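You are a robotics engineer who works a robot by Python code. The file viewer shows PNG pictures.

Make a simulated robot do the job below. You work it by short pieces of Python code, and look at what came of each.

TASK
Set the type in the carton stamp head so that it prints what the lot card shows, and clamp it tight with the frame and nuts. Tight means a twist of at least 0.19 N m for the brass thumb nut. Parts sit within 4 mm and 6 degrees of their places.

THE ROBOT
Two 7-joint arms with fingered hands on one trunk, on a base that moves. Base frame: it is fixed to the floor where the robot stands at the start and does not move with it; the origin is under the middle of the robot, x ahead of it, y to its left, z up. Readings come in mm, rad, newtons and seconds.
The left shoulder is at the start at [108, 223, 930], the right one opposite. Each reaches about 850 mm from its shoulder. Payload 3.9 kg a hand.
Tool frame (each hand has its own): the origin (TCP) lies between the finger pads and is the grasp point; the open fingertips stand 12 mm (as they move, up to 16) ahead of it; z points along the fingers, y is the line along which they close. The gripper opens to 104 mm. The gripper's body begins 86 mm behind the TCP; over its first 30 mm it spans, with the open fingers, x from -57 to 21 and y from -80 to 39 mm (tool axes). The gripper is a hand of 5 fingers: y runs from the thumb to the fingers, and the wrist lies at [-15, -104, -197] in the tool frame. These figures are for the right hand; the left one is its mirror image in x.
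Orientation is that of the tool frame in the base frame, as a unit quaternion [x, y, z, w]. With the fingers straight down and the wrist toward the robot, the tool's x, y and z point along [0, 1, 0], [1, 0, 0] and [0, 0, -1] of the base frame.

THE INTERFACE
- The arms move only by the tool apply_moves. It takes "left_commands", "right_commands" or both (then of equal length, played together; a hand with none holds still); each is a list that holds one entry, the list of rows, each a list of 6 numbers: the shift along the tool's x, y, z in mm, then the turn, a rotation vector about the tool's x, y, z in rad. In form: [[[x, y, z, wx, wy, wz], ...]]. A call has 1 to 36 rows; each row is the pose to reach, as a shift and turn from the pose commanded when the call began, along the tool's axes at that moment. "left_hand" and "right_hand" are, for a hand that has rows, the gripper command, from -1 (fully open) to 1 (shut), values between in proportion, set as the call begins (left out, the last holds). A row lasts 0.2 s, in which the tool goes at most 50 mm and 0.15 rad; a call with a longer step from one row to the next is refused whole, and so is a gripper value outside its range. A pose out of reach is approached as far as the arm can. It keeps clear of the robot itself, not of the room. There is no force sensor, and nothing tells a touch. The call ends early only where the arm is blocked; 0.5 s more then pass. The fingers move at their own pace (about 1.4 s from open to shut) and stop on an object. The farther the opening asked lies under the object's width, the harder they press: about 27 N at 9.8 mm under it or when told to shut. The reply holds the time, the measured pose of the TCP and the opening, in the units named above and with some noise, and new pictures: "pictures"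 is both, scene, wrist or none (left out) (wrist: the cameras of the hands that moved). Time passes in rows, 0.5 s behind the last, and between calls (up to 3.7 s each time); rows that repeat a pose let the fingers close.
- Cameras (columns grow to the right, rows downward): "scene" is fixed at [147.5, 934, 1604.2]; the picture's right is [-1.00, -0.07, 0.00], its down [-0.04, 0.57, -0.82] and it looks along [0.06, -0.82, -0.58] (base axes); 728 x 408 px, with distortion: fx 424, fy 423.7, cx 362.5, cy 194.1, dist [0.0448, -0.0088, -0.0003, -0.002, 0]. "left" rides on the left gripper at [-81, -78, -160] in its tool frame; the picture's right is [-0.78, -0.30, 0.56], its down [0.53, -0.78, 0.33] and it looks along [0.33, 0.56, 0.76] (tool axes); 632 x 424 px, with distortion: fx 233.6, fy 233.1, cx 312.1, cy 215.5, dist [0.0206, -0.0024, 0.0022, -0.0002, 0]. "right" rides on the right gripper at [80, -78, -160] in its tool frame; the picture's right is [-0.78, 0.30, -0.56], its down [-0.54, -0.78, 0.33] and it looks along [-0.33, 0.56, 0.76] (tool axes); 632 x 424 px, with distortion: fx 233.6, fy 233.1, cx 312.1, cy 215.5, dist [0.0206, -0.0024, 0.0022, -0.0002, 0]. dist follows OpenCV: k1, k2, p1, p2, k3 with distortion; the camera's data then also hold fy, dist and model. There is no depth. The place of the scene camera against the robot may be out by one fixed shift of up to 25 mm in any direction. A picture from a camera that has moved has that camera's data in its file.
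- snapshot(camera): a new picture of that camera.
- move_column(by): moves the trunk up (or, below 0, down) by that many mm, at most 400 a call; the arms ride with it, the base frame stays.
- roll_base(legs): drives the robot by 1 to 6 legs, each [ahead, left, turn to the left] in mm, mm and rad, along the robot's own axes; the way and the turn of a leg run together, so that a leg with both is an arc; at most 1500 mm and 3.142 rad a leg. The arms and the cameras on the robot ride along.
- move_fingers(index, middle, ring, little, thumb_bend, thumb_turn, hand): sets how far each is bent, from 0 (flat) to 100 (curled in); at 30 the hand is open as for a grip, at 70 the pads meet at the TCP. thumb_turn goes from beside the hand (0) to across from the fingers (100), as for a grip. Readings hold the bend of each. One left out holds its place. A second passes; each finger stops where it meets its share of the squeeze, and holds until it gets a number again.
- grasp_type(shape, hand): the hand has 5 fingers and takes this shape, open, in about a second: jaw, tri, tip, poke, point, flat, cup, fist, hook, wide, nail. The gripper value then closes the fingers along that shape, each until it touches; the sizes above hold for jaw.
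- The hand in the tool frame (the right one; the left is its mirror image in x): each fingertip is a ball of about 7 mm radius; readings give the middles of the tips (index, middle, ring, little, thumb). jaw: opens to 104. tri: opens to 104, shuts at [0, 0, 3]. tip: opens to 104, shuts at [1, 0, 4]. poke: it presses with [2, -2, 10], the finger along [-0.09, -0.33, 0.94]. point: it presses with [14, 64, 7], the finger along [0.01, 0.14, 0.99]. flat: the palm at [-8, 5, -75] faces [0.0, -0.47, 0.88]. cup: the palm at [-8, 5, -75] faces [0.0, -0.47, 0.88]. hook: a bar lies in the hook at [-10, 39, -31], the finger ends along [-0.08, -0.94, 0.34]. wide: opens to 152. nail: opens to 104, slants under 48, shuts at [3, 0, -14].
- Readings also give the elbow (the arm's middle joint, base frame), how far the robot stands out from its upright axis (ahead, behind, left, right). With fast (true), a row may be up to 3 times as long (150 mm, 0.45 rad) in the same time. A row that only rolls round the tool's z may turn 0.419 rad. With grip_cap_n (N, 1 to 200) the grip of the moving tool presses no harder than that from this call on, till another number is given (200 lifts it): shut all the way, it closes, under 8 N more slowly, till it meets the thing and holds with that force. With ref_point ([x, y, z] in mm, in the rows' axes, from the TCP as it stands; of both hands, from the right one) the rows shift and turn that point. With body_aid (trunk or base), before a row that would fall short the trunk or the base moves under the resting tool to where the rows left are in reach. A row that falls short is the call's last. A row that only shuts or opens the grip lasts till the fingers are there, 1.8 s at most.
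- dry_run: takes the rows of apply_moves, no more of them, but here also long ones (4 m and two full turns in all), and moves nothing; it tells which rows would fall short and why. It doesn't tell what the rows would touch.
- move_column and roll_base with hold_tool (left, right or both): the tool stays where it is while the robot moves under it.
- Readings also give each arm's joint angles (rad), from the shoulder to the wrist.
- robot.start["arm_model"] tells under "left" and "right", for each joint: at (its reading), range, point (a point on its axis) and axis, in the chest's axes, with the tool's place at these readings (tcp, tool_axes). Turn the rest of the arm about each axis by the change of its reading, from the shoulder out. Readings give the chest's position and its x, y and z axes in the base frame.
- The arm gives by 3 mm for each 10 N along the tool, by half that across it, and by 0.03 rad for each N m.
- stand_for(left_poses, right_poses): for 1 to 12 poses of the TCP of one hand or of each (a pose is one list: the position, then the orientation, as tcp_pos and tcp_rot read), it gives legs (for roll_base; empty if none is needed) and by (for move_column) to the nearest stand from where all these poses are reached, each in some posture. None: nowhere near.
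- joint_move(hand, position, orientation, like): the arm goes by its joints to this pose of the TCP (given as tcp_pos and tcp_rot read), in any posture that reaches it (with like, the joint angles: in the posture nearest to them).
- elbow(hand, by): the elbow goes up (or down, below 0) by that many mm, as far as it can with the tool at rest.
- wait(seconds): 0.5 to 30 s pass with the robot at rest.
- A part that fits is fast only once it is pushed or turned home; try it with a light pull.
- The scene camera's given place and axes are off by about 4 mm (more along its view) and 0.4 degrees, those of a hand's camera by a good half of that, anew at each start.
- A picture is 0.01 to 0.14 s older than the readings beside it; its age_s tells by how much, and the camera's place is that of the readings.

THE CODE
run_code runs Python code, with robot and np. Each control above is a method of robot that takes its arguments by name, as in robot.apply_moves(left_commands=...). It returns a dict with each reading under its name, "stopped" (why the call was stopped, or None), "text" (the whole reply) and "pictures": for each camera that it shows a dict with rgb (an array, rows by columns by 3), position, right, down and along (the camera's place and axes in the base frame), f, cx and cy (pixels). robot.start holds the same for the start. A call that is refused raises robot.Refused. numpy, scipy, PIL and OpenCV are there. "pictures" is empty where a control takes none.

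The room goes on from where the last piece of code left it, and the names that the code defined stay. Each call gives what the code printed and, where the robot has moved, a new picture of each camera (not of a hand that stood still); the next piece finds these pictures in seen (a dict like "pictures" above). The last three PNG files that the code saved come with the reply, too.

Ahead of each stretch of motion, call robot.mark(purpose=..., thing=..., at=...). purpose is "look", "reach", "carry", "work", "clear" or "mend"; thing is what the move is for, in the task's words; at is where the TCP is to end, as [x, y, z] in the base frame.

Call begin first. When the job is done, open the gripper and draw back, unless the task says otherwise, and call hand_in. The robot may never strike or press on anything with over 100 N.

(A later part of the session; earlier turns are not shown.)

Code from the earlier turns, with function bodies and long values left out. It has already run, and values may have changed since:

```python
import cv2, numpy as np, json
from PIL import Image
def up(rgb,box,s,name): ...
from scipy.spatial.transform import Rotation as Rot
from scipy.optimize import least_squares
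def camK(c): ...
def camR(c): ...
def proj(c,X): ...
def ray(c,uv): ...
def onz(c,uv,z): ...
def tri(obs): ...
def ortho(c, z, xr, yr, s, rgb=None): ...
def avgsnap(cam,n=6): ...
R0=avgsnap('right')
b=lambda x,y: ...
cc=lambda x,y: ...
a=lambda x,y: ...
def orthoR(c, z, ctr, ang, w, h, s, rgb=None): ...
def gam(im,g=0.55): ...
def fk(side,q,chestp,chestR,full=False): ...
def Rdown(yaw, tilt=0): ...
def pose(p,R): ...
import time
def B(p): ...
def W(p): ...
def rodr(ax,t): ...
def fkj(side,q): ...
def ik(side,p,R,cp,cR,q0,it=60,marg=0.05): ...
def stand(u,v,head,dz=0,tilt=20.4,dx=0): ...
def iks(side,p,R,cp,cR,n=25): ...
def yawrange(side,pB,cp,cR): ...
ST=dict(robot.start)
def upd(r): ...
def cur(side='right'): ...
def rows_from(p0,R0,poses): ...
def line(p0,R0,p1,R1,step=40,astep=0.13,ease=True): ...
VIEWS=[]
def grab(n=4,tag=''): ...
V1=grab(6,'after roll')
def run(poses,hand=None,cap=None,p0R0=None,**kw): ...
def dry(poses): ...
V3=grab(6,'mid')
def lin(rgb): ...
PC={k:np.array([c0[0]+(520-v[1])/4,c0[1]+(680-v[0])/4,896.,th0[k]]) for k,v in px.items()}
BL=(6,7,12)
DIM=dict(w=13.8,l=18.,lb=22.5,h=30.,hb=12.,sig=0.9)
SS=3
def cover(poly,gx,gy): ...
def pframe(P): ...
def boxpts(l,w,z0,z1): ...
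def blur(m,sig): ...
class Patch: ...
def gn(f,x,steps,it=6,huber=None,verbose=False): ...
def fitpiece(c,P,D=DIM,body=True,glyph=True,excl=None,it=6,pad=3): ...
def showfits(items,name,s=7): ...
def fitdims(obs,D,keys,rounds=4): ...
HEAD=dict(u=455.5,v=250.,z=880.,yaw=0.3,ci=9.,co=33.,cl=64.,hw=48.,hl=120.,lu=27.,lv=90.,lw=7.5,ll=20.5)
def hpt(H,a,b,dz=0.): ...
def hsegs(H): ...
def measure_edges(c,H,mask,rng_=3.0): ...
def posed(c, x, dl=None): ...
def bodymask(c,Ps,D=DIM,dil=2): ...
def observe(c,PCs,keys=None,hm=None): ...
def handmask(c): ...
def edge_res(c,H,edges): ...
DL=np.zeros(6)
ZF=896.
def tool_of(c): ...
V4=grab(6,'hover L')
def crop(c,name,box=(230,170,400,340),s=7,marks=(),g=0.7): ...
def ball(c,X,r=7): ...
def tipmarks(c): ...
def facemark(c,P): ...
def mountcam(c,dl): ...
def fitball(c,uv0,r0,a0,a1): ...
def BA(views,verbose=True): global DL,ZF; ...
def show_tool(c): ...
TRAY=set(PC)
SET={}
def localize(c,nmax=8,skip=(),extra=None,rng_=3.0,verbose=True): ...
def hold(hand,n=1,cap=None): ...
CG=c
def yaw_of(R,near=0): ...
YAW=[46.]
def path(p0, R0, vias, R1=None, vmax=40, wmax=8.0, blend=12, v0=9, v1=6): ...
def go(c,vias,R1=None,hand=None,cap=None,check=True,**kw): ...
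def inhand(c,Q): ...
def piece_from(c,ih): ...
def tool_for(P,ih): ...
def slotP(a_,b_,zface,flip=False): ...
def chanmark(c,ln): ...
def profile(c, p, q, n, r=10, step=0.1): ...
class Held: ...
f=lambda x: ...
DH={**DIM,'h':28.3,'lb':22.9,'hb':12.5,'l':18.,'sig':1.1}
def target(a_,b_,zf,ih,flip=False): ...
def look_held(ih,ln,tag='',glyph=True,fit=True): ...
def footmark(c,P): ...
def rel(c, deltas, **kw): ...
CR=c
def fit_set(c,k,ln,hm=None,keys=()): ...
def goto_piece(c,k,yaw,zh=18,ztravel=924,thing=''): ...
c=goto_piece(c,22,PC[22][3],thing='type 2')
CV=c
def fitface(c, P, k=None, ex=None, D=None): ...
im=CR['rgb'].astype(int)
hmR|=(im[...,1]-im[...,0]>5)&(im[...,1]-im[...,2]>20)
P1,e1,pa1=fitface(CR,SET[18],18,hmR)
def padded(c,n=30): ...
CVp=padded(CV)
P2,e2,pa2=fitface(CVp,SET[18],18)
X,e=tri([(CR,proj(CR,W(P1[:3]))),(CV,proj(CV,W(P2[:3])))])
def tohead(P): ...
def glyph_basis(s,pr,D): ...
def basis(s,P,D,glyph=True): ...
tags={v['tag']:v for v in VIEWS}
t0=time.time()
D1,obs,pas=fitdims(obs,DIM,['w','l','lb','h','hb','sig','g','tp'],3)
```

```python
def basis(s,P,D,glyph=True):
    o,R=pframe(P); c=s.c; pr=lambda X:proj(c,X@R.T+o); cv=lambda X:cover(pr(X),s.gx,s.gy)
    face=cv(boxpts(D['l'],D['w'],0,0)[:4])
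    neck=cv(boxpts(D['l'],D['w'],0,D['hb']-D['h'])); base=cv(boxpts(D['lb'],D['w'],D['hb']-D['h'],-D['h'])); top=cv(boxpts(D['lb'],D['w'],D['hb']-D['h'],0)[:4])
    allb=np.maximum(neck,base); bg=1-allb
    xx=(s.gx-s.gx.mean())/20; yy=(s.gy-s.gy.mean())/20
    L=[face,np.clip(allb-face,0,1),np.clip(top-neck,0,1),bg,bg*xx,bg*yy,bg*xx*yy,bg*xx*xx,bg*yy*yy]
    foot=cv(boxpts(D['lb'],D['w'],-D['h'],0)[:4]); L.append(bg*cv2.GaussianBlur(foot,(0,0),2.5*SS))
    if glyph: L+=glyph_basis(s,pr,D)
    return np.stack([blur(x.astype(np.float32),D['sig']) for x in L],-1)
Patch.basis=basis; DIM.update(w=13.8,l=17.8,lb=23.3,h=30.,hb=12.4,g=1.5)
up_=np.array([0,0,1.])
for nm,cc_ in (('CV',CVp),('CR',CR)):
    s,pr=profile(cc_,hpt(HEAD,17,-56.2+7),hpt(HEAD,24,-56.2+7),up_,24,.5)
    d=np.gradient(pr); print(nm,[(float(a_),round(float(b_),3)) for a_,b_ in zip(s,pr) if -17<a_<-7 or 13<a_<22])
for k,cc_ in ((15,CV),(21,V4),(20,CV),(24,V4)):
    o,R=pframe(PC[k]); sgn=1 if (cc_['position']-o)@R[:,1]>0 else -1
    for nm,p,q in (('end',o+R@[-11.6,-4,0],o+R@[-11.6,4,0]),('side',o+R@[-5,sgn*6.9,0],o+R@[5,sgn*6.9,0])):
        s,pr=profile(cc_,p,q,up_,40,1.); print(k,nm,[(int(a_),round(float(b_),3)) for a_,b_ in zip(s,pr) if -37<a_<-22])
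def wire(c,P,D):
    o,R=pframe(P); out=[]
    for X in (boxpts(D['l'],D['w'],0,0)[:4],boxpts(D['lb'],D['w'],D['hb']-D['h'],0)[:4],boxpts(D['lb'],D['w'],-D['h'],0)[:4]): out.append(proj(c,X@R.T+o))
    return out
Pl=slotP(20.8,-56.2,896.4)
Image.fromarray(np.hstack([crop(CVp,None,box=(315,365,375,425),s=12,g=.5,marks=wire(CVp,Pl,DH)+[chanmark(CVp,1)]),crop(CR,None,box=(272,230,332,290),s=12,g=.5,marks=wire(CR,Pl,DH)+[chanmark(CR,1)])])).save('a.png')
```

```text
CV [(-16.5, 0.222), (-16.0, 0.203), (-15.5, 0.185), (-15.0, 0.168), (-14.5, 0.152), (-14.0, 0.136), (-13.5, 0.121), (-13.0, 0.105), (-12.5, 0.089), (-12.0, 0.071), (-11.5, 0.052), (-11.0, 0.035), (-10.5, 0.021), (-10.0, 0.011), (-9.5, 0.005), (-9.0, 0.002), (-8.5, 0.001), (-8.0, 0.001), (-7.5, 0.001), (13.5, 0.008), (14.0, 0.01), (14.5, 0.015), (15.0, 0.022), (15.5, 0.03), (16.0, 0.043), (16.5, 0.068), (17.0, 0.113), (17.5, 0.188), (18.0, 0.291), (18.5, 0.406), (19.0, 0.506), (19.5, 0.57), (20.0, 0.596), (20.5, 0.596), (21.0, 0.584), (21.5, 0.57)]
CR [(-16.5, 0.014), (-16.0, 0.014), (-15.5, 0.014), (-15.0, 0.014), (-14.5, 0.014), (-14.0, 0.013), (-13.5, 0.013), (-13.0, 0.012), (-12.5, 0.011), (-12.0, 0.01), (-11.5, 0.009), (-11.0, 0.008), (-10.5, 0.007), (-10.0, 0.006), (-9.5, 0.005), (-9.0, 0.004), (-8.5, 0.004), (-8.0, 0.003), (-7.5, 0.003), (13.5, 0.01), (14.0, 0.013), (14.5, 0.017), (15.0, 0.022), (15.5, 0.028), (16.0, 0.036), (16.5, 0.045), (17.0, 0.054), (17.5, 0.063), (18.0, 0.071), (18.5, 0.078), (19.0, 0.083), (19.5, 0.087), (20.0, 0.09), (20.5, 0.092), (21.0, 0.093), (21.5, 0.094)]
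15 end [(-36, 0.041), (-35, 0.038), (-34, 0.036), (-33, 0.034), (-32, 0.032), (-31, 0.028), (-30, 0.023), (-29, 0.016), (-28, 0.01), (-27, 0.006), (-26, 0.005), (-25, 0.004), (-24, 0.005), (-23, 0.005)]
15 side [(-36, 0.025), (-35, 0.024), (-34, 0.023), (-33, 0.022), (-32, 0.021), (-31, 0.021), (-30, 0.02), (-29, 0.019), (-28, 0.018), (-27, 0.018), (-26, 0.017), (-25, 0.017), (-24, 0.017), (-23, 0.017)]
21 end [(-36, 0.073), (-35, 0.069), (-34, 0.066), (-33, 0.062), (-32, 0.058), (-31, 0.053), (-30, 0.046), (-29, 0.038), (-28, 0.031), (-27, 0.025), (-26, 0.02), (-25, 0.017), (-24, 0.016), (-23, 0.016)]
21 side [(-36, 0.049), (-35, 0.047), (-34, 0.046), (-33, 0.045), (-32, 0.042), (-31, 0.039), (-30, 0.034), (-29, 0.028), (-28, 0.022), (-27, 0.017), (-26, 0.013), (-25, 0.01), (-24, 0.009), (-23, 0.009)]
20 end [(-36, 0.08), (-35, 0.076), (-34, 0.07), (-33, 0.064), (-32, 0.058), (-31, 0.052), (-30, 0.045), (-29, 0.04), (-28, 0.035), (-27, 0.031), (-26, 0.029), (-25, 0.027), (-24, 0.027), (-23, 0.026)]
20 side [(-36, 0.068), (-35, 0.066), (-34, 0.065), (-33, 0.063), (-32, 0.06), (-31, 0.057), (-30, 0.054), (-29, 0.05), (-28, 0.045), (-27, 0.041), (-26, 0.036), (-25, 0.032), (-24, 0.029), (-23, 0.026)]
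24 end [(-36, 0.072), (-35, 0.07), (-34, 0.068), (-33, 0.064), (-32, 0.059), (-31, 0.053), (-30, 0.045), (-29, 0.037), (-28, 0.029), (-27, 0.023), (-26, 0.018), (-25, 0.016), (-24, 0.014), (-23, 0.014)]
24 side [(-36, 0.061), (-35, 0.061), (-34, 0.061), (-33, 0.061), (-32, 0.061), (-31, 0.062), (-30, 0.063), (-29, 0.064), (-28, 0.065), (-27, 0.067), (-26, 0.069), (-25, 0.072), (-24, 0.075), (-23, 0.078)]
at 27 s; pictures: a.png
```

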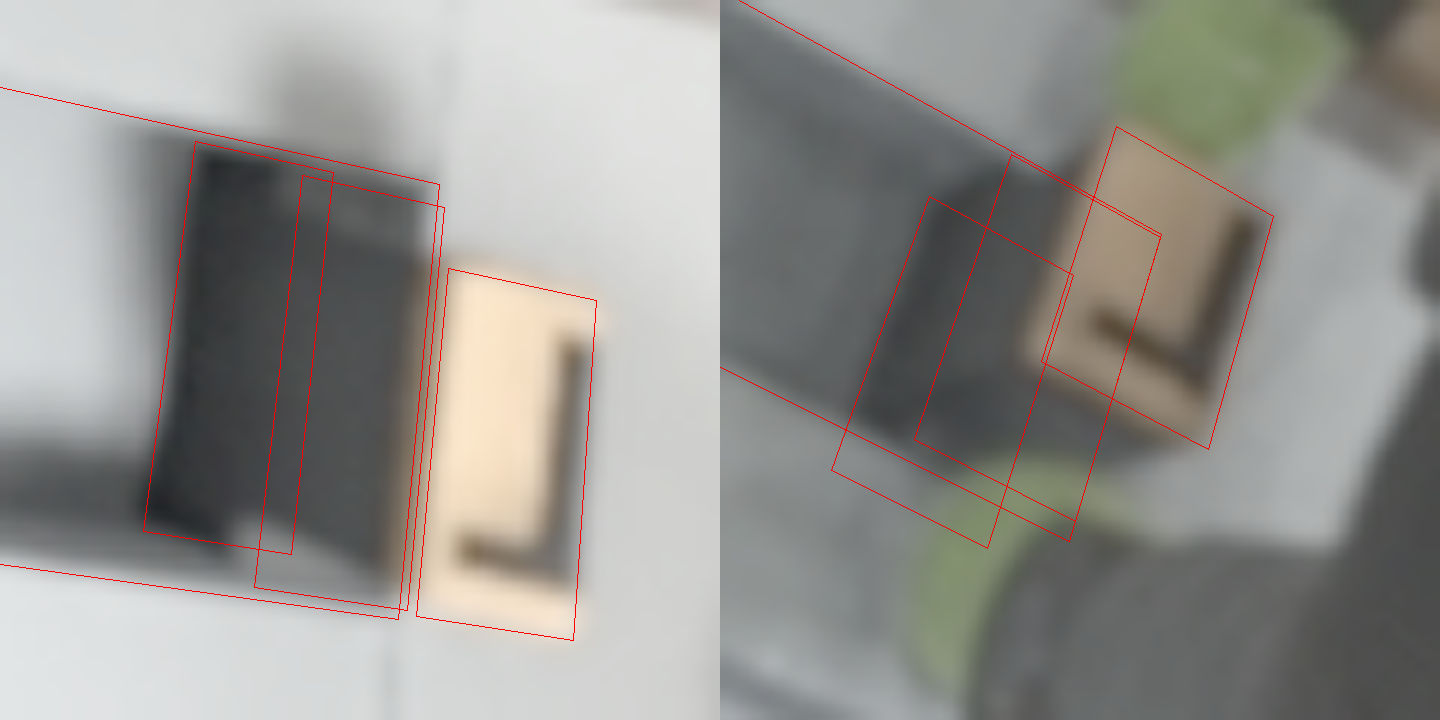

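```python
DH.update(h=28.8,lb=23.1,hb=12.,l=18.,w=13.9,sig=1.1); DIM.update(h=29.6,hb=12.)
ZS=896.3; SET[18]=slotP(20.8,-56.3,ZS)
c=CV; s0=B(c['tp'])
for sl in [(-21,-53),(21,60),(21,0),(-21,30)]:
    e=slotP(*sl,0); ps=path(c['tp'],c['tR'],[(s0[0],s0[1],936,-6),(e[0],e[1],936,180),(e[0],e[1],894,180)],blend=[(10,25),(25,10)])
    print(sl,len(ps),robot.dry_run(right_commands=[rows_from(c['tp'],c['tR'],ps)])['text'].split('\n')[0])
cp=np.array(ST['chest position']); cR=np.array(ST['chest axes']).T; q=np.array(ST['right_joint angles'])
e=slotP(-21,-53,0); ps=path(c['tp'],c['tR'],[(s0[0],s0[1],936,-6),(e[0],e[1],936,180),(e[0],e[1],894,180)],blend=[(10,25),(25,10)])
for p_,R_ in ps:
    q,n,Ps=ik('right',p_,R_,cp,cR,q,30); print(B(p_).round(),round(yaw_of(R_,90)),q.round(2),round(n,1),B(Ps[3]).round(),B(Ps[5]).round())
```

```text
(-21, -53) 30 right hand would fall short: row 26, 27, 28, 29, 30 (row 26: joint 1, 6, 7 at its end (1 is at the shoulder); short by 2.0 mm and 1.274 rad; another posture of the arm reaches the last pose; with body_aid the robot looks for a place from which the rows are in reach)
(21, 60) 30 right hand would fall short: row 26, 27, 28, 29, 30 (row 26: joint 1, 3, 7 at its end (1 is at the shoulder); short by 2.0 mm and 0.942 rad; another posture of the arm reaches the last pose; with body_aid the robot looks for a place from which the rows are in reach)
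(21, 0) 30 right hand would fall short: row 26, 27, 28, 29, 30 (row 26: joint 1, 3, 7 at its end (1 is at the shoulder); short by 2.0 mm and 0.942 rad; another posture of the arm reaches the last pose; with body_aid the robot looks for a place from which the rows are in reach)
(-21, 30) 30 right hand would fall short: row 26, 27, 28, 29, 30 (row 26: joint 1, 7 at its end (1 is at the shoulder); short by 2.0 mm and 1.274 rad; another posture of the arm reaches the last pose; with body_aid the robot looks for a place from which the rows are in reach)
[570. 275. 923.] -6 [ 2.34  0.7  -1.48  1.9   1.36 -1.71  1.37] 0.0 [ 395.  -14. 1044.] [ 466.  271. 1121.]
[569. 274. 935.] -4 [ 2.39  0.71 -1.5   1.89  1.4  -1.68  1.32] 0.0 [ 389.  -17. 1053.] [ 465.  265. 1133.]
[565. 271. 936.] 2 [ 2.38  0.74 -1.48  1.91  1.42 -1.63  1.23] 0.0 [ 384.  -27. 1049.] [ 462.  253. 1134.]
[561. 269. 936.] 8 [ 2.36  0.78 -1.45  1.93  1.44 -1.59  1.12] 0.0 [ 380.  -38. 1041.] [ 460.  239. 1134.]
[555. 266. 936.] 16 [ 2.32  0.83 -1.4   1.94  1.47 -1.55  0.98] 0.0 [ 375.  -49. 1030.] [ 460.  223. 1134.]
[550. 262. 936.] 23 [ 2.28  0.87 -1.35  1.95  1.51 -1.51  0.83] 0.0 [ 371.  -59. 1019.] [ 461.  207. 1134.]
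[544. 259. 936.] 31 [ 2.24  0.9  -1.3   1.95  1.57 -1.47  0.67] 0.0 [ 367.  -67. 1009.] [ 463.  192. 1134.]
[539. 256. 936.] 39 [ 2.21  0.93 -1.25  1.94  1.63 -1.45  0.51] 0.0 [ 364.  -73. 1000.] [ 468.  179. 1134.]
[533. 252. 936.] 47 [ 2.17  0.95 -1.21  1.92  1.7  -1.43  0.36] 0.0 [362. -77. 992.] [ 473.  166. 1134.]
[528. 249. 936.] 55 [ 2.13  0.96 -1.17  1.9   1.78 -1.43  0.2 ] 0.0 [361. -80. 985.] [ 480.  156. 1134.]
[522. 246. 936.] 62 [ 2.1   0.96 -1.14  1.87  1.85 -1.44  0.04] 0.0 [361. -81. 979.] [ 488.  147. 1134.]
[517. 242. 936.] 70 [ 2.08  0.96 -1.11  1.84  1.92 -1.47 -0.11] 0.0 [362. -81. 975.] [ 496.  140. 1134.]
[511. 239. 936.] 78 [ 2.05  0.95 -1.09  1.81  1.99 -1.5  -0.25] 0.0 [364. -79. 971.] [ 504.  134. 1134.]
[506. 236. 936.] 86 [ 2.04  0.94 -1.07  1.77  2.06 -1.54 -0.39] 0.0 [367. -77. 968.] [ 513.  131. 1134.]
[500. 232. 936.] 94 [ 2.03  0.93 -1.06  1.74  2.12 -1.59 -0.51] 0.0 [371. -73. 967.] [ 522.  130. 1134.]
[495. 229. 936.] 101 [ 2.03  0.91 -1.07  1.71  2.18 -1.65 -0.64] 0.0 [374. -69. 967.] [ 530.  130. 1134.]
[489. 226. 936.] 109 [ 2.03  0.89 -1.08  1.68  2.24 -1.7  -0.75] 0.0 [378. -65. 968.] [ 538.  133. 1133.]
[484. 223. 936.] 117 [ 2.05  0.88 -1.1   1.65  2.29 -1.76 -0.87] 0.1 [381. -61. 971.] [ 544.  137. 1133.]
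[478. 219. 936.] 125 [ 2.06  0.86 -1.13  1.63  2.34 -1.81 -0.98] 0.1 [384. -56. 976.] [ 550.  142. 1133.]
[473. 216. 936.] 133 [ 2.09  0.84 -1.17  1.61  2.39 -1.86 -1.09] 0.1 [387. -52. 981.] [ 554.  149. 1133.]
[467. 213. 936.] 140 [ 2.12  0.83 -1.22  1.6   2.43 -1.91 -1.2 ] 0.1 [389. -48. 988.] [ 557.  158. 1133.]
[462. 209. 936.] 148 [ 2.22  0.83 -1.38  1.59  2.5  -1.93 -1.36] 0.1 [ 384.  -47. 1009.] [ 558.  167. 1133.]
[456. 206. 936.] 156 [ 2.3   0.81 -1.49  1.59  2.55 -1.96 -1.5 ] 0.1 [ 381.  -44. 1025.] [ 557.  177. 1133.]
[451. 203. 936.] 163 [ 2.44  0.79 -1.68  1.6   2.61 -1.96 -1.68] 0.2 [ 372.  -41. 1053.] [ 555.  187. 1133.]
[447. 200. 936.] 169 [ 2.56  0.76 -1.85  1.61  2.66 -1.96 -1.84] 0.2 [ 362.  -34. 1078.] [ 552.  196. 1133.]
[443. 198. 936.] 175 [ 2.65  0.73 -1.98  1.62  2.69 -1.96 -1.98] 0.3 [ 354.  -27. 1099.] [ 548.  203. 1133.]
[440. 196. 932.] 179 [ 2.69  0.7  -2.05  1.64  2.69 -1.96 -2.08] 0.3 [ 350.  -22. 1110.] [ 544.  210. 1129.]
[439. 196. 915.] 180 [ 2.59  0.74 -1.95  1.68  2.63 -1.96 -2.03] 0.2 [ 361.  -30. 1087.] [ 543.  211. 1112.]
[439. 196. 902.] 180 [ 2.52  0.76 -1.88  1.7   2.59 -1.95 -2.  ] 0.2 [ 368.  -34. 1070.] [ 543.  211. 1099.]
[439. 196. 894.] 180 [ 2.48  0.77 -1.85  1.71  2.57 -1.95 -1.99] 0.2 [ 370.  -36. 1062.] [ 544.  211. 1091.]
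at 27 s; pictures: scene
```

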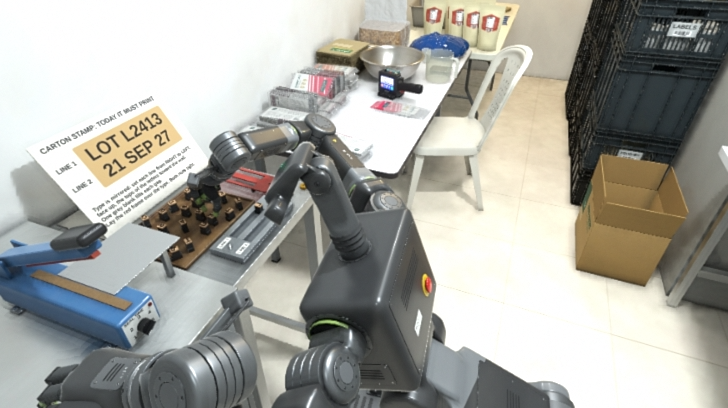

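```python
def rows_from(p0,R0,poses):
    out=[]; prev=np.zeros(3)
    for p,R in poses:
        rv=Rot.from_matrix(R0.T@R).as_rotvec(); n=np.linalg.norm(rv)
        if n>1e-6:
            alt=rv-2*np.pi*rv/n
            if np.linalg.norm(alt-prev)<np.linalg.norm(rv-prev): rv=alt
        prev=rv; out.append([float(x) for x in np.r_[R0.T@(p-p0),rv]])
    return out
for sl in [(-21,-53),(21,60),(21,0),(-21,30)]:
    e=slotP(*sl,0); ps=path(c['tp'],c['tR'],[(s0[0],s0[1],936,-6),(e[0],e[1],936,180),(e[0],e[1],894,180)],blend=[(10,25),(25,10)])
    rows=rows_from(c['tp'],c['tR'],ps)
    print(sl,len(ps),np.round(rows[-1],2),robot.dry_run(right_commands=[rows])['text'].split('\n')[0])
```

```text
(-21, -53) 30 [ -92.97 -121.72   17.33    0.     -0.01   -3.25] every row is in reach
(21, 60) 30 [ 24.1  -92.98  17.24   0.    -0.01  -3.25] every row is in reach
(21, 0) 30 [-35.5  -86.09  17.15   0.    -0.01  -3.25] every row is in reach
(-21, 30) 30 [ -10.52 -131.25   17.44    0.     -0.01   -3.25] every row is in reach
at 27 s; pictures: scene
```

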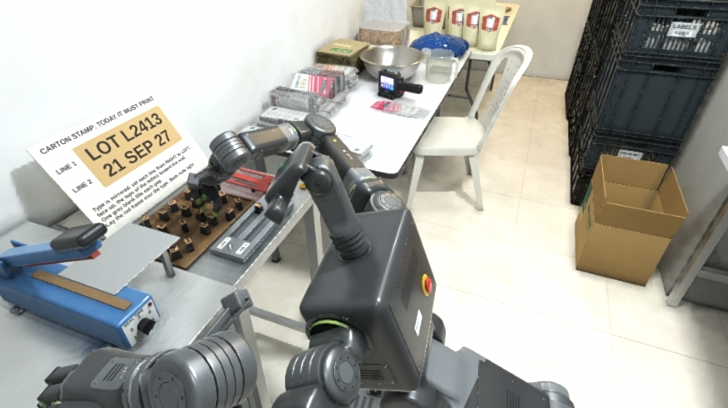

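```python
def refine_tray(c,k):
    hm=np.zeros((424,632),np.uint8); p,Rt=c['tp'],c['tR']; T=c['tips']
    for X,r_ in ((T[4],10.3),(T[0],7.5)):
        cv2.fillConvexPoly(hm,cv2.convexHull(np.round(np.vstack([ball(c,p+Rt@X,r_),ball(c,p+Rt@(X+[0,np.sign(X[1])*9,-20]),r_+1)])).astype(np.int32)),1)
    ex=(hm>0)|bodymask(c,[PC[j] for j in TRAY if j!=k],dil=1)
    Q,e,pa=fitpiece(c,PC[k],glyph=k not in BL,excl=ex); print('piece',k,Q.round(2),'was',PC[k].round(2),'e %.3f'%e); return Q
def descend_grip(c,k,yaw,P=None,tilt=None,dz=-2.):
    P=PC[k] if P is None else P; Rg=Rdown(yaw) if tilt is None else Rdown(yaw)@Rot.from_euler('y',np.radians(tilt)).as_matrix()
    g=W([P[0],P[1],ZF+dz])-Rg@np.array([0,1.3,0])
    d=g-c['tp']; hz=np.array([d[0],d[1],0]); vz=np.array([0,0,d[2]])
    run([(c['tp']+hz+0.25*vz,Rg),(c['tp']+hz+0.7*vz,Rg),(g,Rg)],p0R0=(c['tp'],c['tR'])); YAW[0]=yaw
    c=localize(grab(4,f'at {k}'),skip=(k,),nmax=6); print('off target (tool axes)',(Rg.T@(c['tp']-g)).round(2)); return c
def close_on(k):
    hold(1,1,cap=10)
    c=localize(grab(4,f'grip {k}'),skip=(k,),nmax=6); return c
Q=refine_tray(c,22)
ca=descend_grip(c,22,PC[22][3]); Qa=refine_tray(ca,22)
cg=close_on(22); Qg=refine_tray(cg,22)
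Image.fromarray(np.hstack([crop(x,None,box=(260,215,340,295),s=9,g=.55,marks=[facemark(x,q)]) for x,q in ((ca,Qa),(cg,Qg))])).save('a.png')
print(inhand(cg,Qg)[0])
```

```text
piece 22 [571.37 275.78 894.07  -7.55] was [571.31 275.41 894.07  -6.28] e 0.020
t 28.4 B [569.7 274.4 893.2] err [-0.3 -1.2  1.1] rot err deg [ 0.18 -0.14 -0.12] gap 26.9 tips [-0.3, 19.9, 4.7] [-0.1, -20.2, 3.1] q [2.231, 0.712, -1.419, 1.962, 1.274, -1.733, 1.412] stopped None
loc n 5 19 rms 0.94 x [ 0.2  1.   0.7 -0.2 -2.8 -0.4] tool [570.22 275.89 893.05] yaw -6.27 z axis [ 0.003  0.002 -1.   ] read [569.7 274.4 893.2]
off target (tool axes) [ 0.36  0.16 -0.98]
piece 22 [571.51 275.72 894.07  -7.64] was [571.31 275.41 894.07  -6.28] e 0.018
t 29.5 B [569.8 274.4 893.4] err [0.1 0.  0.2] rot err deg [0. 0. 0.] gap 16.7 tips [1.1, 14.5, 4.0] [-0.1, -13.9, 2.3] q [2.231, 0.712, -1.419, 1.962, 1.274, -1.733, 1.41] stopped None
loc n 5 19 rms 0.99 x [ 0.2  0.9  0.8 -0.4 -3.3 -0.5] tool [570.33 275.96 893.25] yaw -6.27 z axis [ 0.004  0.002 -1.   ] read [569.8 274.4 893.4]
piece 22 [571.44 275.92 894.07  -6.34] was [571.31 275.41 894.07  -6.28] e 0.012
[ 0.078  1.103 -0.817]
at 30 s; pictures: scene, right, a.png
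```

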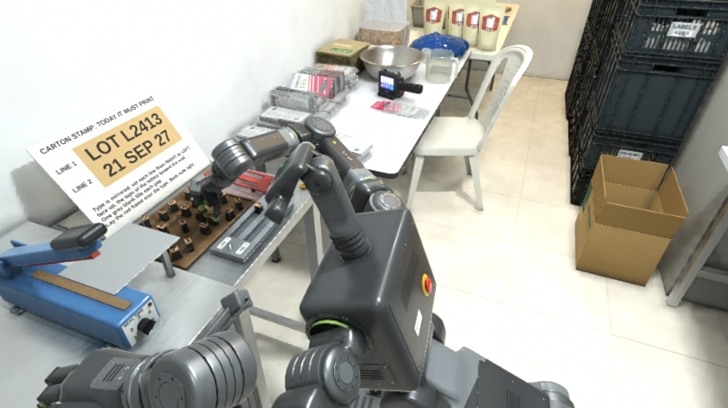

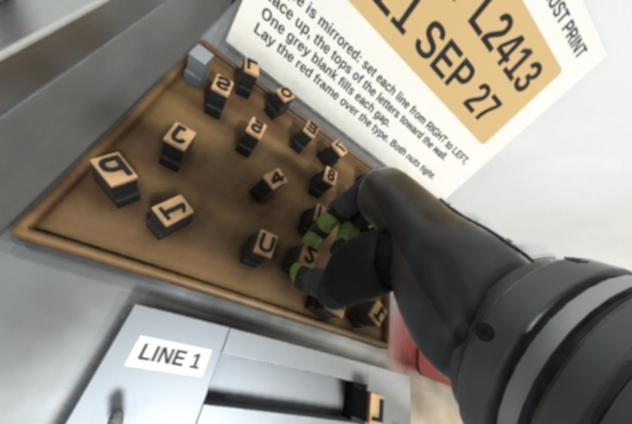

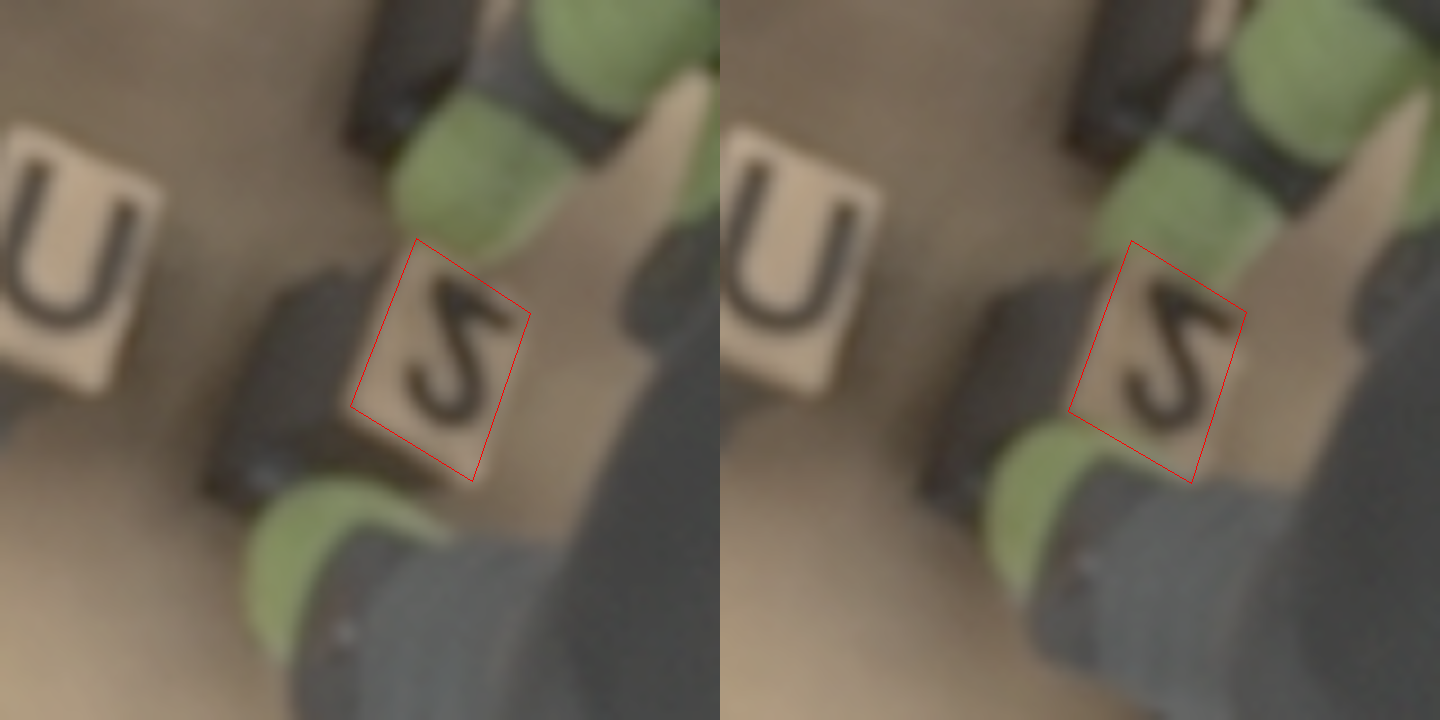

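```python
LEAD=2.5
def slotF(a_,bf,zface,flip,lead=LEAD):
    # piece pose from the place of its foot; the foot leads to the right
    return np.r_[slotP(a_,bf+DH['h']*np.sin(np.radians(lead)),zface,flip),(lead if flip else -lead),0]
def footof(Q):
    o,R=pframe(Q); X=B(o+R@[0,0,-DH['h']]); ax=B(R[:,2])
    return np.r_[tohead(X),X[2]-HEAD['z'],(Q[3]-HEAD['yaw']+90)%180-90,np.degrees(ax[1]),np.degrees(ax[0])]  # a,b,dz,yaw,top leans left,top leans far
def carry(cg,ih,k,ln,bf,flip,thing,zt=937,lead=LEAD,zh=4,pre=None):
    a_=21 if ln==1 else -21
    Pt=slotF(a_,bf,HEAD['z']+DH['h']+zh,flip,lead); tp_,tR_=tool_for(Pt,ih); e=B(tp_); ye=yaw_of(tR_,180 if flip else 0)
    s0=B(cg['tp']); y0=yaw_of(cg['tR'],YAW[0])
    robot.mark(purpose='carry',thing=thing,at=list(map(float,tp_)))
    vias=[(s0[0],s0[1],zt,y0)]+(pre or [])+[(e[0],e[1],zt,ye),(e[0],e[1],e[2],ye)]
    go(cg,vias,R1=tR_,blend=[(10,25)]+[(25,25)]*len(pre or [])+[(25,9)]); TRAY.discard(k)
    c,Q=look_held(ih,ln,f'over {k}'); print('foot by grip',footof(Q).round(2),'want',footof(Pt).round(2)); return c,Q
IH=inhand(cg,Qg)
c,Q=carry(cg,IH,22,2,-53.0,True,'type 2')
crop(c,'a.png',box=(250,205,350,305),s=10,g=.55,marks=wire(c,Q,DH)+[chanmark(c,2)])
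```

```text
t 36.0 B [439.1 197.7 910.3] err [-1.2  0.6 -0.5] rot err deg [ 0.1   0.38 -0.18] gap 15.7 tips [1.1, 14.5, 4.0] [1.2, -13.3, 2.6] q [2.601, 0.71, -1.963, 1.676, 2.632, -1.97, -2.016] stopped None
30 rows
loc n 0 21 rms 0.37 x [-0.2  0.3  0.8  1.1  0.5  0.3] tool [440.45 196.24 910.31] yaw -179.62 z axis [-0.01  -0.044 -0.999] read [439.1 197.7 910.3]
foot by grip [-21.03 -53.72   3.53   0.04   2.36   0.36] want [-21.   -53.     4.03   0.     2.5   -0.01]
at 36 s; pictures: scene, right, a.png
```

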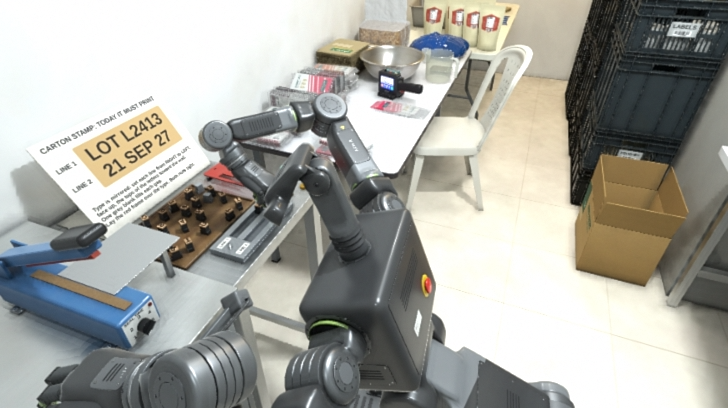

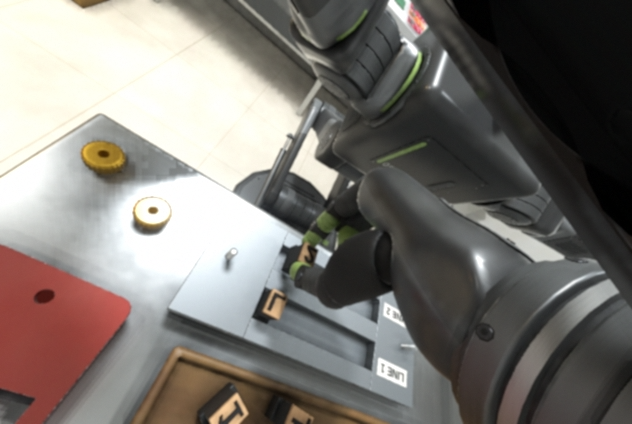

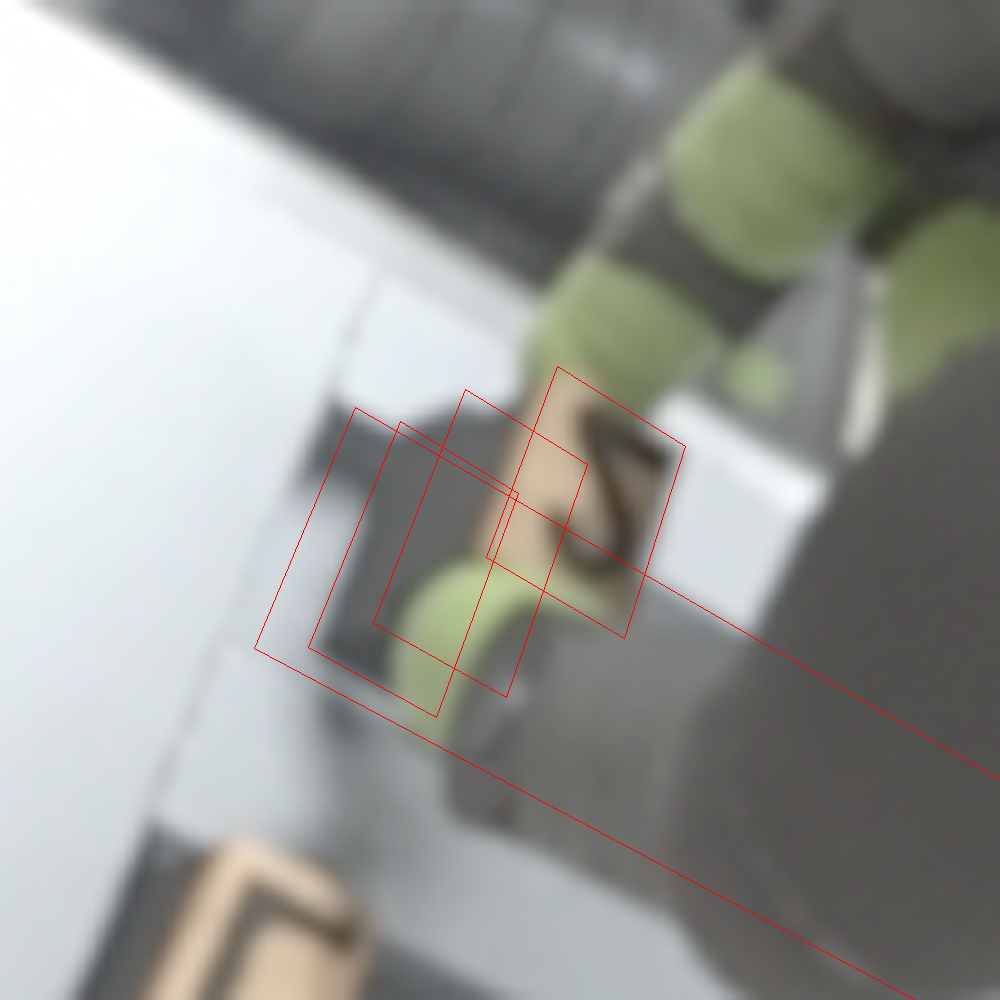

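```python
print([(e[0],round(float(r*e[3]),2),round(e[4],2)) for e,r in zip(c['edges'],edge_res(c,HEAD,c['edges']))])
def showloc(c,name,box=(150,200,440,424),s=5):
    mk=[e[1][None] for e in c['edges']]+[chanmark(c,1),chanmark(c,2)]+[facemark(c,P) for P in SET.values()]+[facemark(c,PC[k]) for k in TRAY if (W(PC[k][:3])-c['position'])@c['along']>60]
    crop(c,name,box=box,s=s,marks=mk)
showloc(c,'a.png')
```

```text
[('co1_1', 0.19, 0.21), ('ci1_2', -0.07, 0.36), ('co1_2', 0.09, 0.21), ('ci1_3', 0.02, 0.35), ('co1_3', 0.09, 0.21), ('ci1_4', 0.02, 0.38), ('co1_4', 0.1, 0.16), ('ci1_5', -0.08, 0.38), ('co1_5', -0.1, 0.3), ('la11', 0.4, 0.33), ('la1-1', 0.19, 0.32), ('ci2_5', 0.07, 0.29), ('la21', 0.04, 0.28), ('far0', 0.21, 0.34), ('far1', 0.11, 0.34), ('far2', -0.1, 0.31), ('far3', -0.11, 0.3), ('far4', -0.01, 0.32), ('far5', 0.08, 0.28), ('seam1_1', 0.15, 0.06), ('seam1_2', -0.09, 0.02)]
at 36 s; pictures: a.png
```

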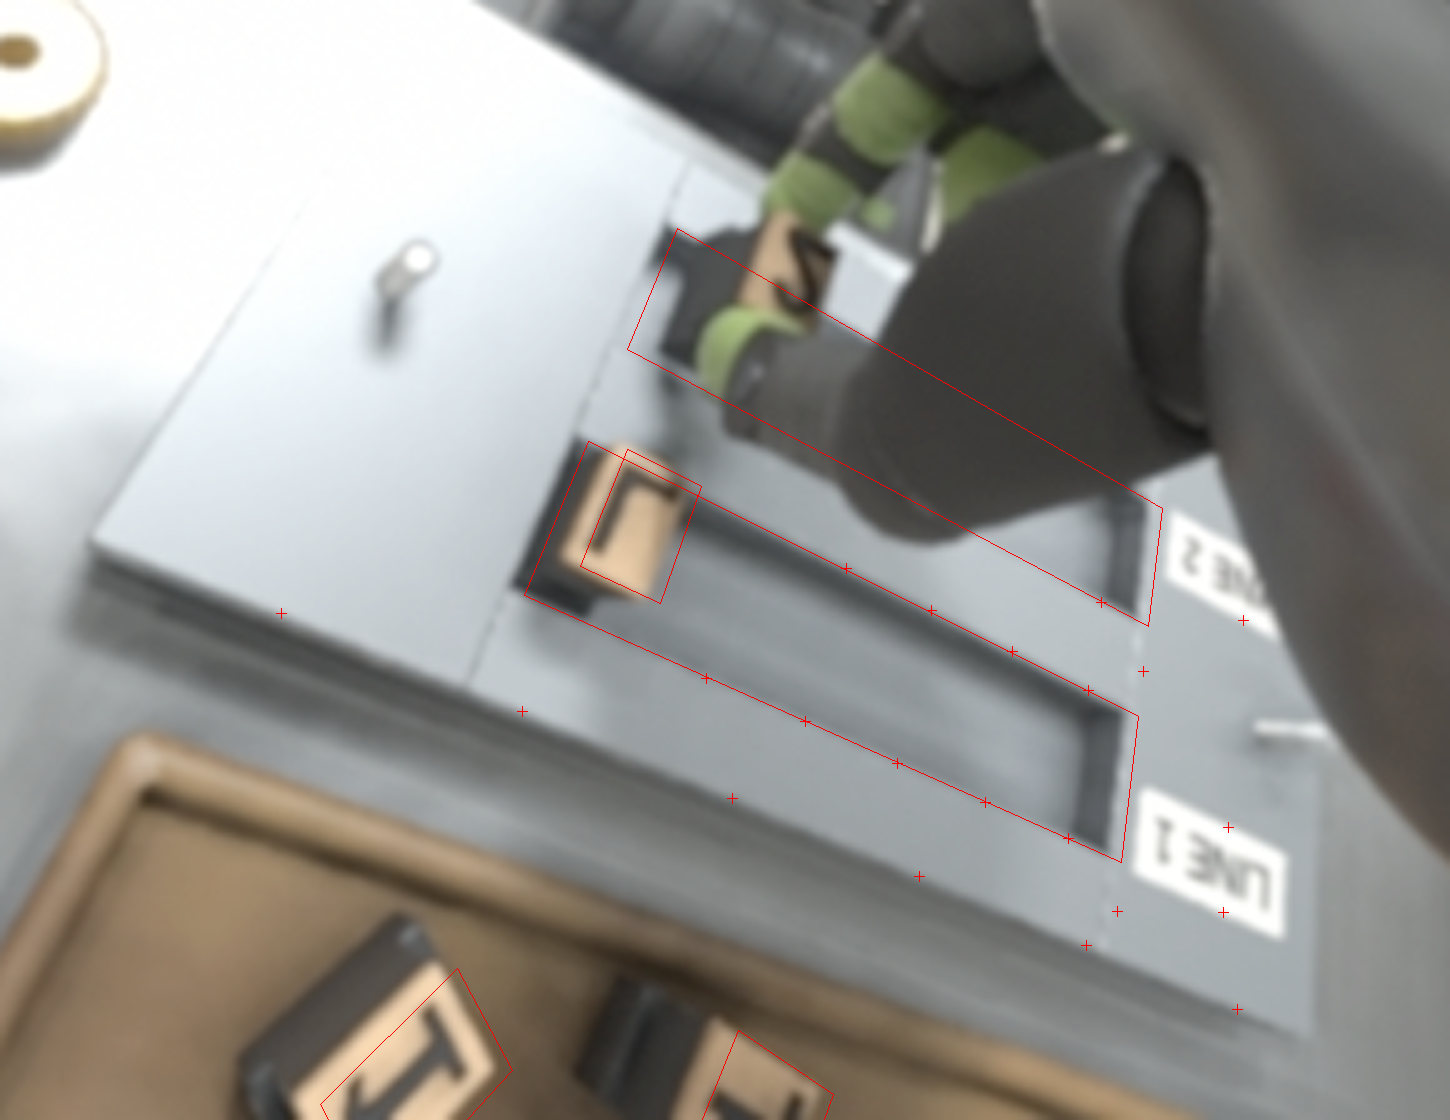

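```python
CF=c
def localize(c,nmax=6,skip=(),extra=None,rng_=4.5,verbose=True):
    x=c.get('x0',np.zeros(6)); c.update(posed(c,x,DL)); hm=handmask(c)
    others={**{k:PC[k] for k in TRAY},**SET}
    if extra is not None: hm=hm|extra
    cand=[]
    for k in TRAY:
        if k in skip or k in BL: continue
        X=W(PC[k][:3]); 
        if (X-c['position'])@c['along']<70: continue
        uv=proj(c,X)
        if 25<uv[0]<607 and 25<uv[1]<400 and not hm[int(uv[1]),int(uv[0])]: cand.append((np.linalg.norm(X-c['position'])+(150 if k in(1,2,19) else 0),k))
    keys=[k for d,k in sorted(cand)][:nmax+2]; c['obs']={}
    for k in keys:
        if len(c['obs'])<nmax: c['obs'].update(observe(c,others,[k],hm))
    em=hm|bodymask(c,list(SET.values()),dil=1) if SET else hm
    for rep,rg in enumerate((rng_,2.5,1.5)):
        c['edges']=[e for e in measure_edges(c,HEAD,em,rg) if not(e[0].startswith('seam') and (rep==0 or e[4]<0.04))]
        kk=list(c['obs'])
        def f(x):
            cc_=posed(c,x,DL); out=[x/np.array([1.2,1.2,1.2,2.5,2.5,2.5]),edge_res(cc_,HEAD,c['edges'])/1.5]
            if kk: out.append(((proj(cc_,W(np.array([PC[k][:3] for k in kk])))-np.array([c['obs'][k][0] for k in kk]))/np.array([0.6 if k in(1,2,19) else 0.25 for k in kk])[:,None]).ravel())
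            return np.concatenate(out)
        s=least_squares(f,x,loss='soft_l1',f_scale=1.5,max_nfev=15); x=s.x; c['x']=x.copy(); c.update(posed(c,x,DL))
    c['tp'],c['tR']=tool_of(c)
    nv=sum(e[0][:2] in('ce','lb','se') for e in c['edges'])
    if verbose: print('loc n',len(kk),len(c['edges']),nv,'rms %.2f'%np.sqrt(np.mean(s.fun**2)),'x',x.round(1),end=' '); show_tool(c)
    return c
c=localize(CF,extra=bodymask(CF,[Q],dil=3))
print([(e[0],round(float(r*e[3]),2),round(e[4],2)) for e,r in zip(c['edges'],edge_res(c,HEAD,c['edges']))])
tags={v['tag']:v for v in VIEWS}
BAV=[R0,V1,V3,V4,tags['at L'],tags['hover slot'],tags['released'],tags['hover 22'],tags['at 22'],CF]
t0=time.time()
for v in (tags['hover slot'],tags['hover 22']):
    ks=[k for k in PC if k!=18]; hm=handmask(v)
    v['obs']=observe(v,{k:PC[k] for k in ks},None,hm)
    for k in list(v['obs']):
        if np.hypot(*(v['obs'][k][3][:2]-PC[k][:2]))>2.0: print('drop',v['tag'],k); del v['obs'][k]
s=BA(BAV); print(time.time()-t0)
for v in BAV: v['tp'],v['tR']=tool_of(v); show_tool(v)
showloc(CF,'a.png')
```

```text
loc n 0 28 9 rms 0.88 x [ 0.5  2.7  1.2  2.6 -0.2 -0.5] tool [440.48 199.03 910.88] yaw -179.67 z axis [-0.01  -0.042 -0.999] read [439.1 197.7 910.3]
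[('co1_1', 0.2, 0.2), ('ci1_2', -0.01, 0.36), ('co1_2', 0.1, 0.21), ('ci1_3', 0.09, 0.35), ('co1_3', 0.1, 0.21), ('ci1_4', 0.09, 0.37), ('co1_4', 0.1, 0.17), ('ci1_5', -0.01, 0.39), ('co1_5', -0.1, 0.27), ('ce11', 0.05, 0.43), ('la11', 0.3, 0.33), ('lb11', -0.04, 0.32), ('la1-1', 0.2, 0.33), ('lb1-1', 0.65, 0.32), ('ci2_5', -0.09, 0.26), ('la21', 0.19, 0.29), ('ce2-1', 0.39, 0.21), ('far0', 0.21, 0.33), ('far1', 0.11, 0.34), ('far2', -0.09, 0.31), ('far3', -0.19, 0.3), ('far4', -0.09, 0.32), ('far5', -0.09, 0.3), ('seam1_1', 1.25, 0.06), ('seam1_2', 0.35, 0.05), ('seam-1_0', -0.01, 0.17), ('seam-1_1', -0.12, 0.18), ('seam-1_2', -0.23, 0.19)]
drop hover slot 6
drop hover slot 12
rms 0.6142258151167975 DL [-0.432  2.415  1.031 -1.089  2.747  0.521] +- [0.485 0.564 1.065 2.044 1.606 2.343] ZF 892.3003763721524 1.1461269862019379
{'u': 459.84, 'v': 247.3, 'z': 877.58, 'yaw': 0.31, 'ci': 8.39, 'co': 33.71, 'cl': 64.22, 'hw': 47.96, 'hl': 120.0, 'lu': 27.14, 'lv': 90.45, 'lw': 7.25, 'll': 20.33}
[[ 0.151 -1.639  0.1    0.573  0.801  0.158]
 [ 0.068 -0.386 -1.022  0.001  2.974  0.404]
 [ 0.518  0.004 -0.45   0.409  1.438 -1.183]
 [-1.056 -0.473 -0.016 -0.969 -0.114 -1.135]
 [ 0.232 -0.222 -0.162 -0.038 -1.038  0.325]
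 [ 0.125  0.232  0.978  0.186 -1.219 -0.08 ]
 [-0.308  0.278 -0.414  1.609 -0.941  1.018]
 [-0.106  0.524  0.315 -1.69   0.283  0.654]
 [ 0.179  0.478 -0.041 -0.997 -1.254 -0.855]
 [ 0.032  0.783  0.743  1.74   0.237 -0.486]]
21.956026554107666
tool [ 506.7    -8.47 1127.97] yaw 17.99 z axis [-0.002 -0.001 -1.   ] read [ 507.5   -7.1 1129. ]
tool [ 497.79  256.34 1128.31] yaw 6.9 z axis [-0.005 -0.005 -1.   ] read [ 497.   257.3 1127.8]
tool [ 546.06  239.32 1013.45] yaw 22.2 z axis [ 0.    -0.006 -1.   ] read [ 545.   240.6 1014.2]
tool [589.38 222.67 924.63] yaw 45.77 z axis [-0.003  0.004 -1.   ] read [589.4 223.7 925.8]
tool [589.04 220.68 892.15] yaw 46.25 z axis [-0.002  0.004 -1.   ] read [590.  221.3 891.9]
tool [478.65 194.96 911.17] yaw -0.7 z axis [-0.006 -0.005 -1.   ] read [479.  194.6 911.1]
tool [479.32 191.02 894.23] yaw -2.16 z axis [ 0.009  0.002 -1.   ] read [480.2 191.5 893.7]
tool [570.38 274.02 910.03] yaw -6.33 z axis [-0.005 -0.001 -1.   ] read [570.5 272.6 910.4]
tool [570.16 275.2  892.29] yaw -6.3 z axis [ 0.002  0.001 -1.   ] read [569.7 274.4 893.2]
tool [440.62 196.93 910.33] yaw -179.66 z axis [-0.01  -0.043 -0.999] read [439.1 197.7 910.3]
at 36 s; pictures: a.png
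```

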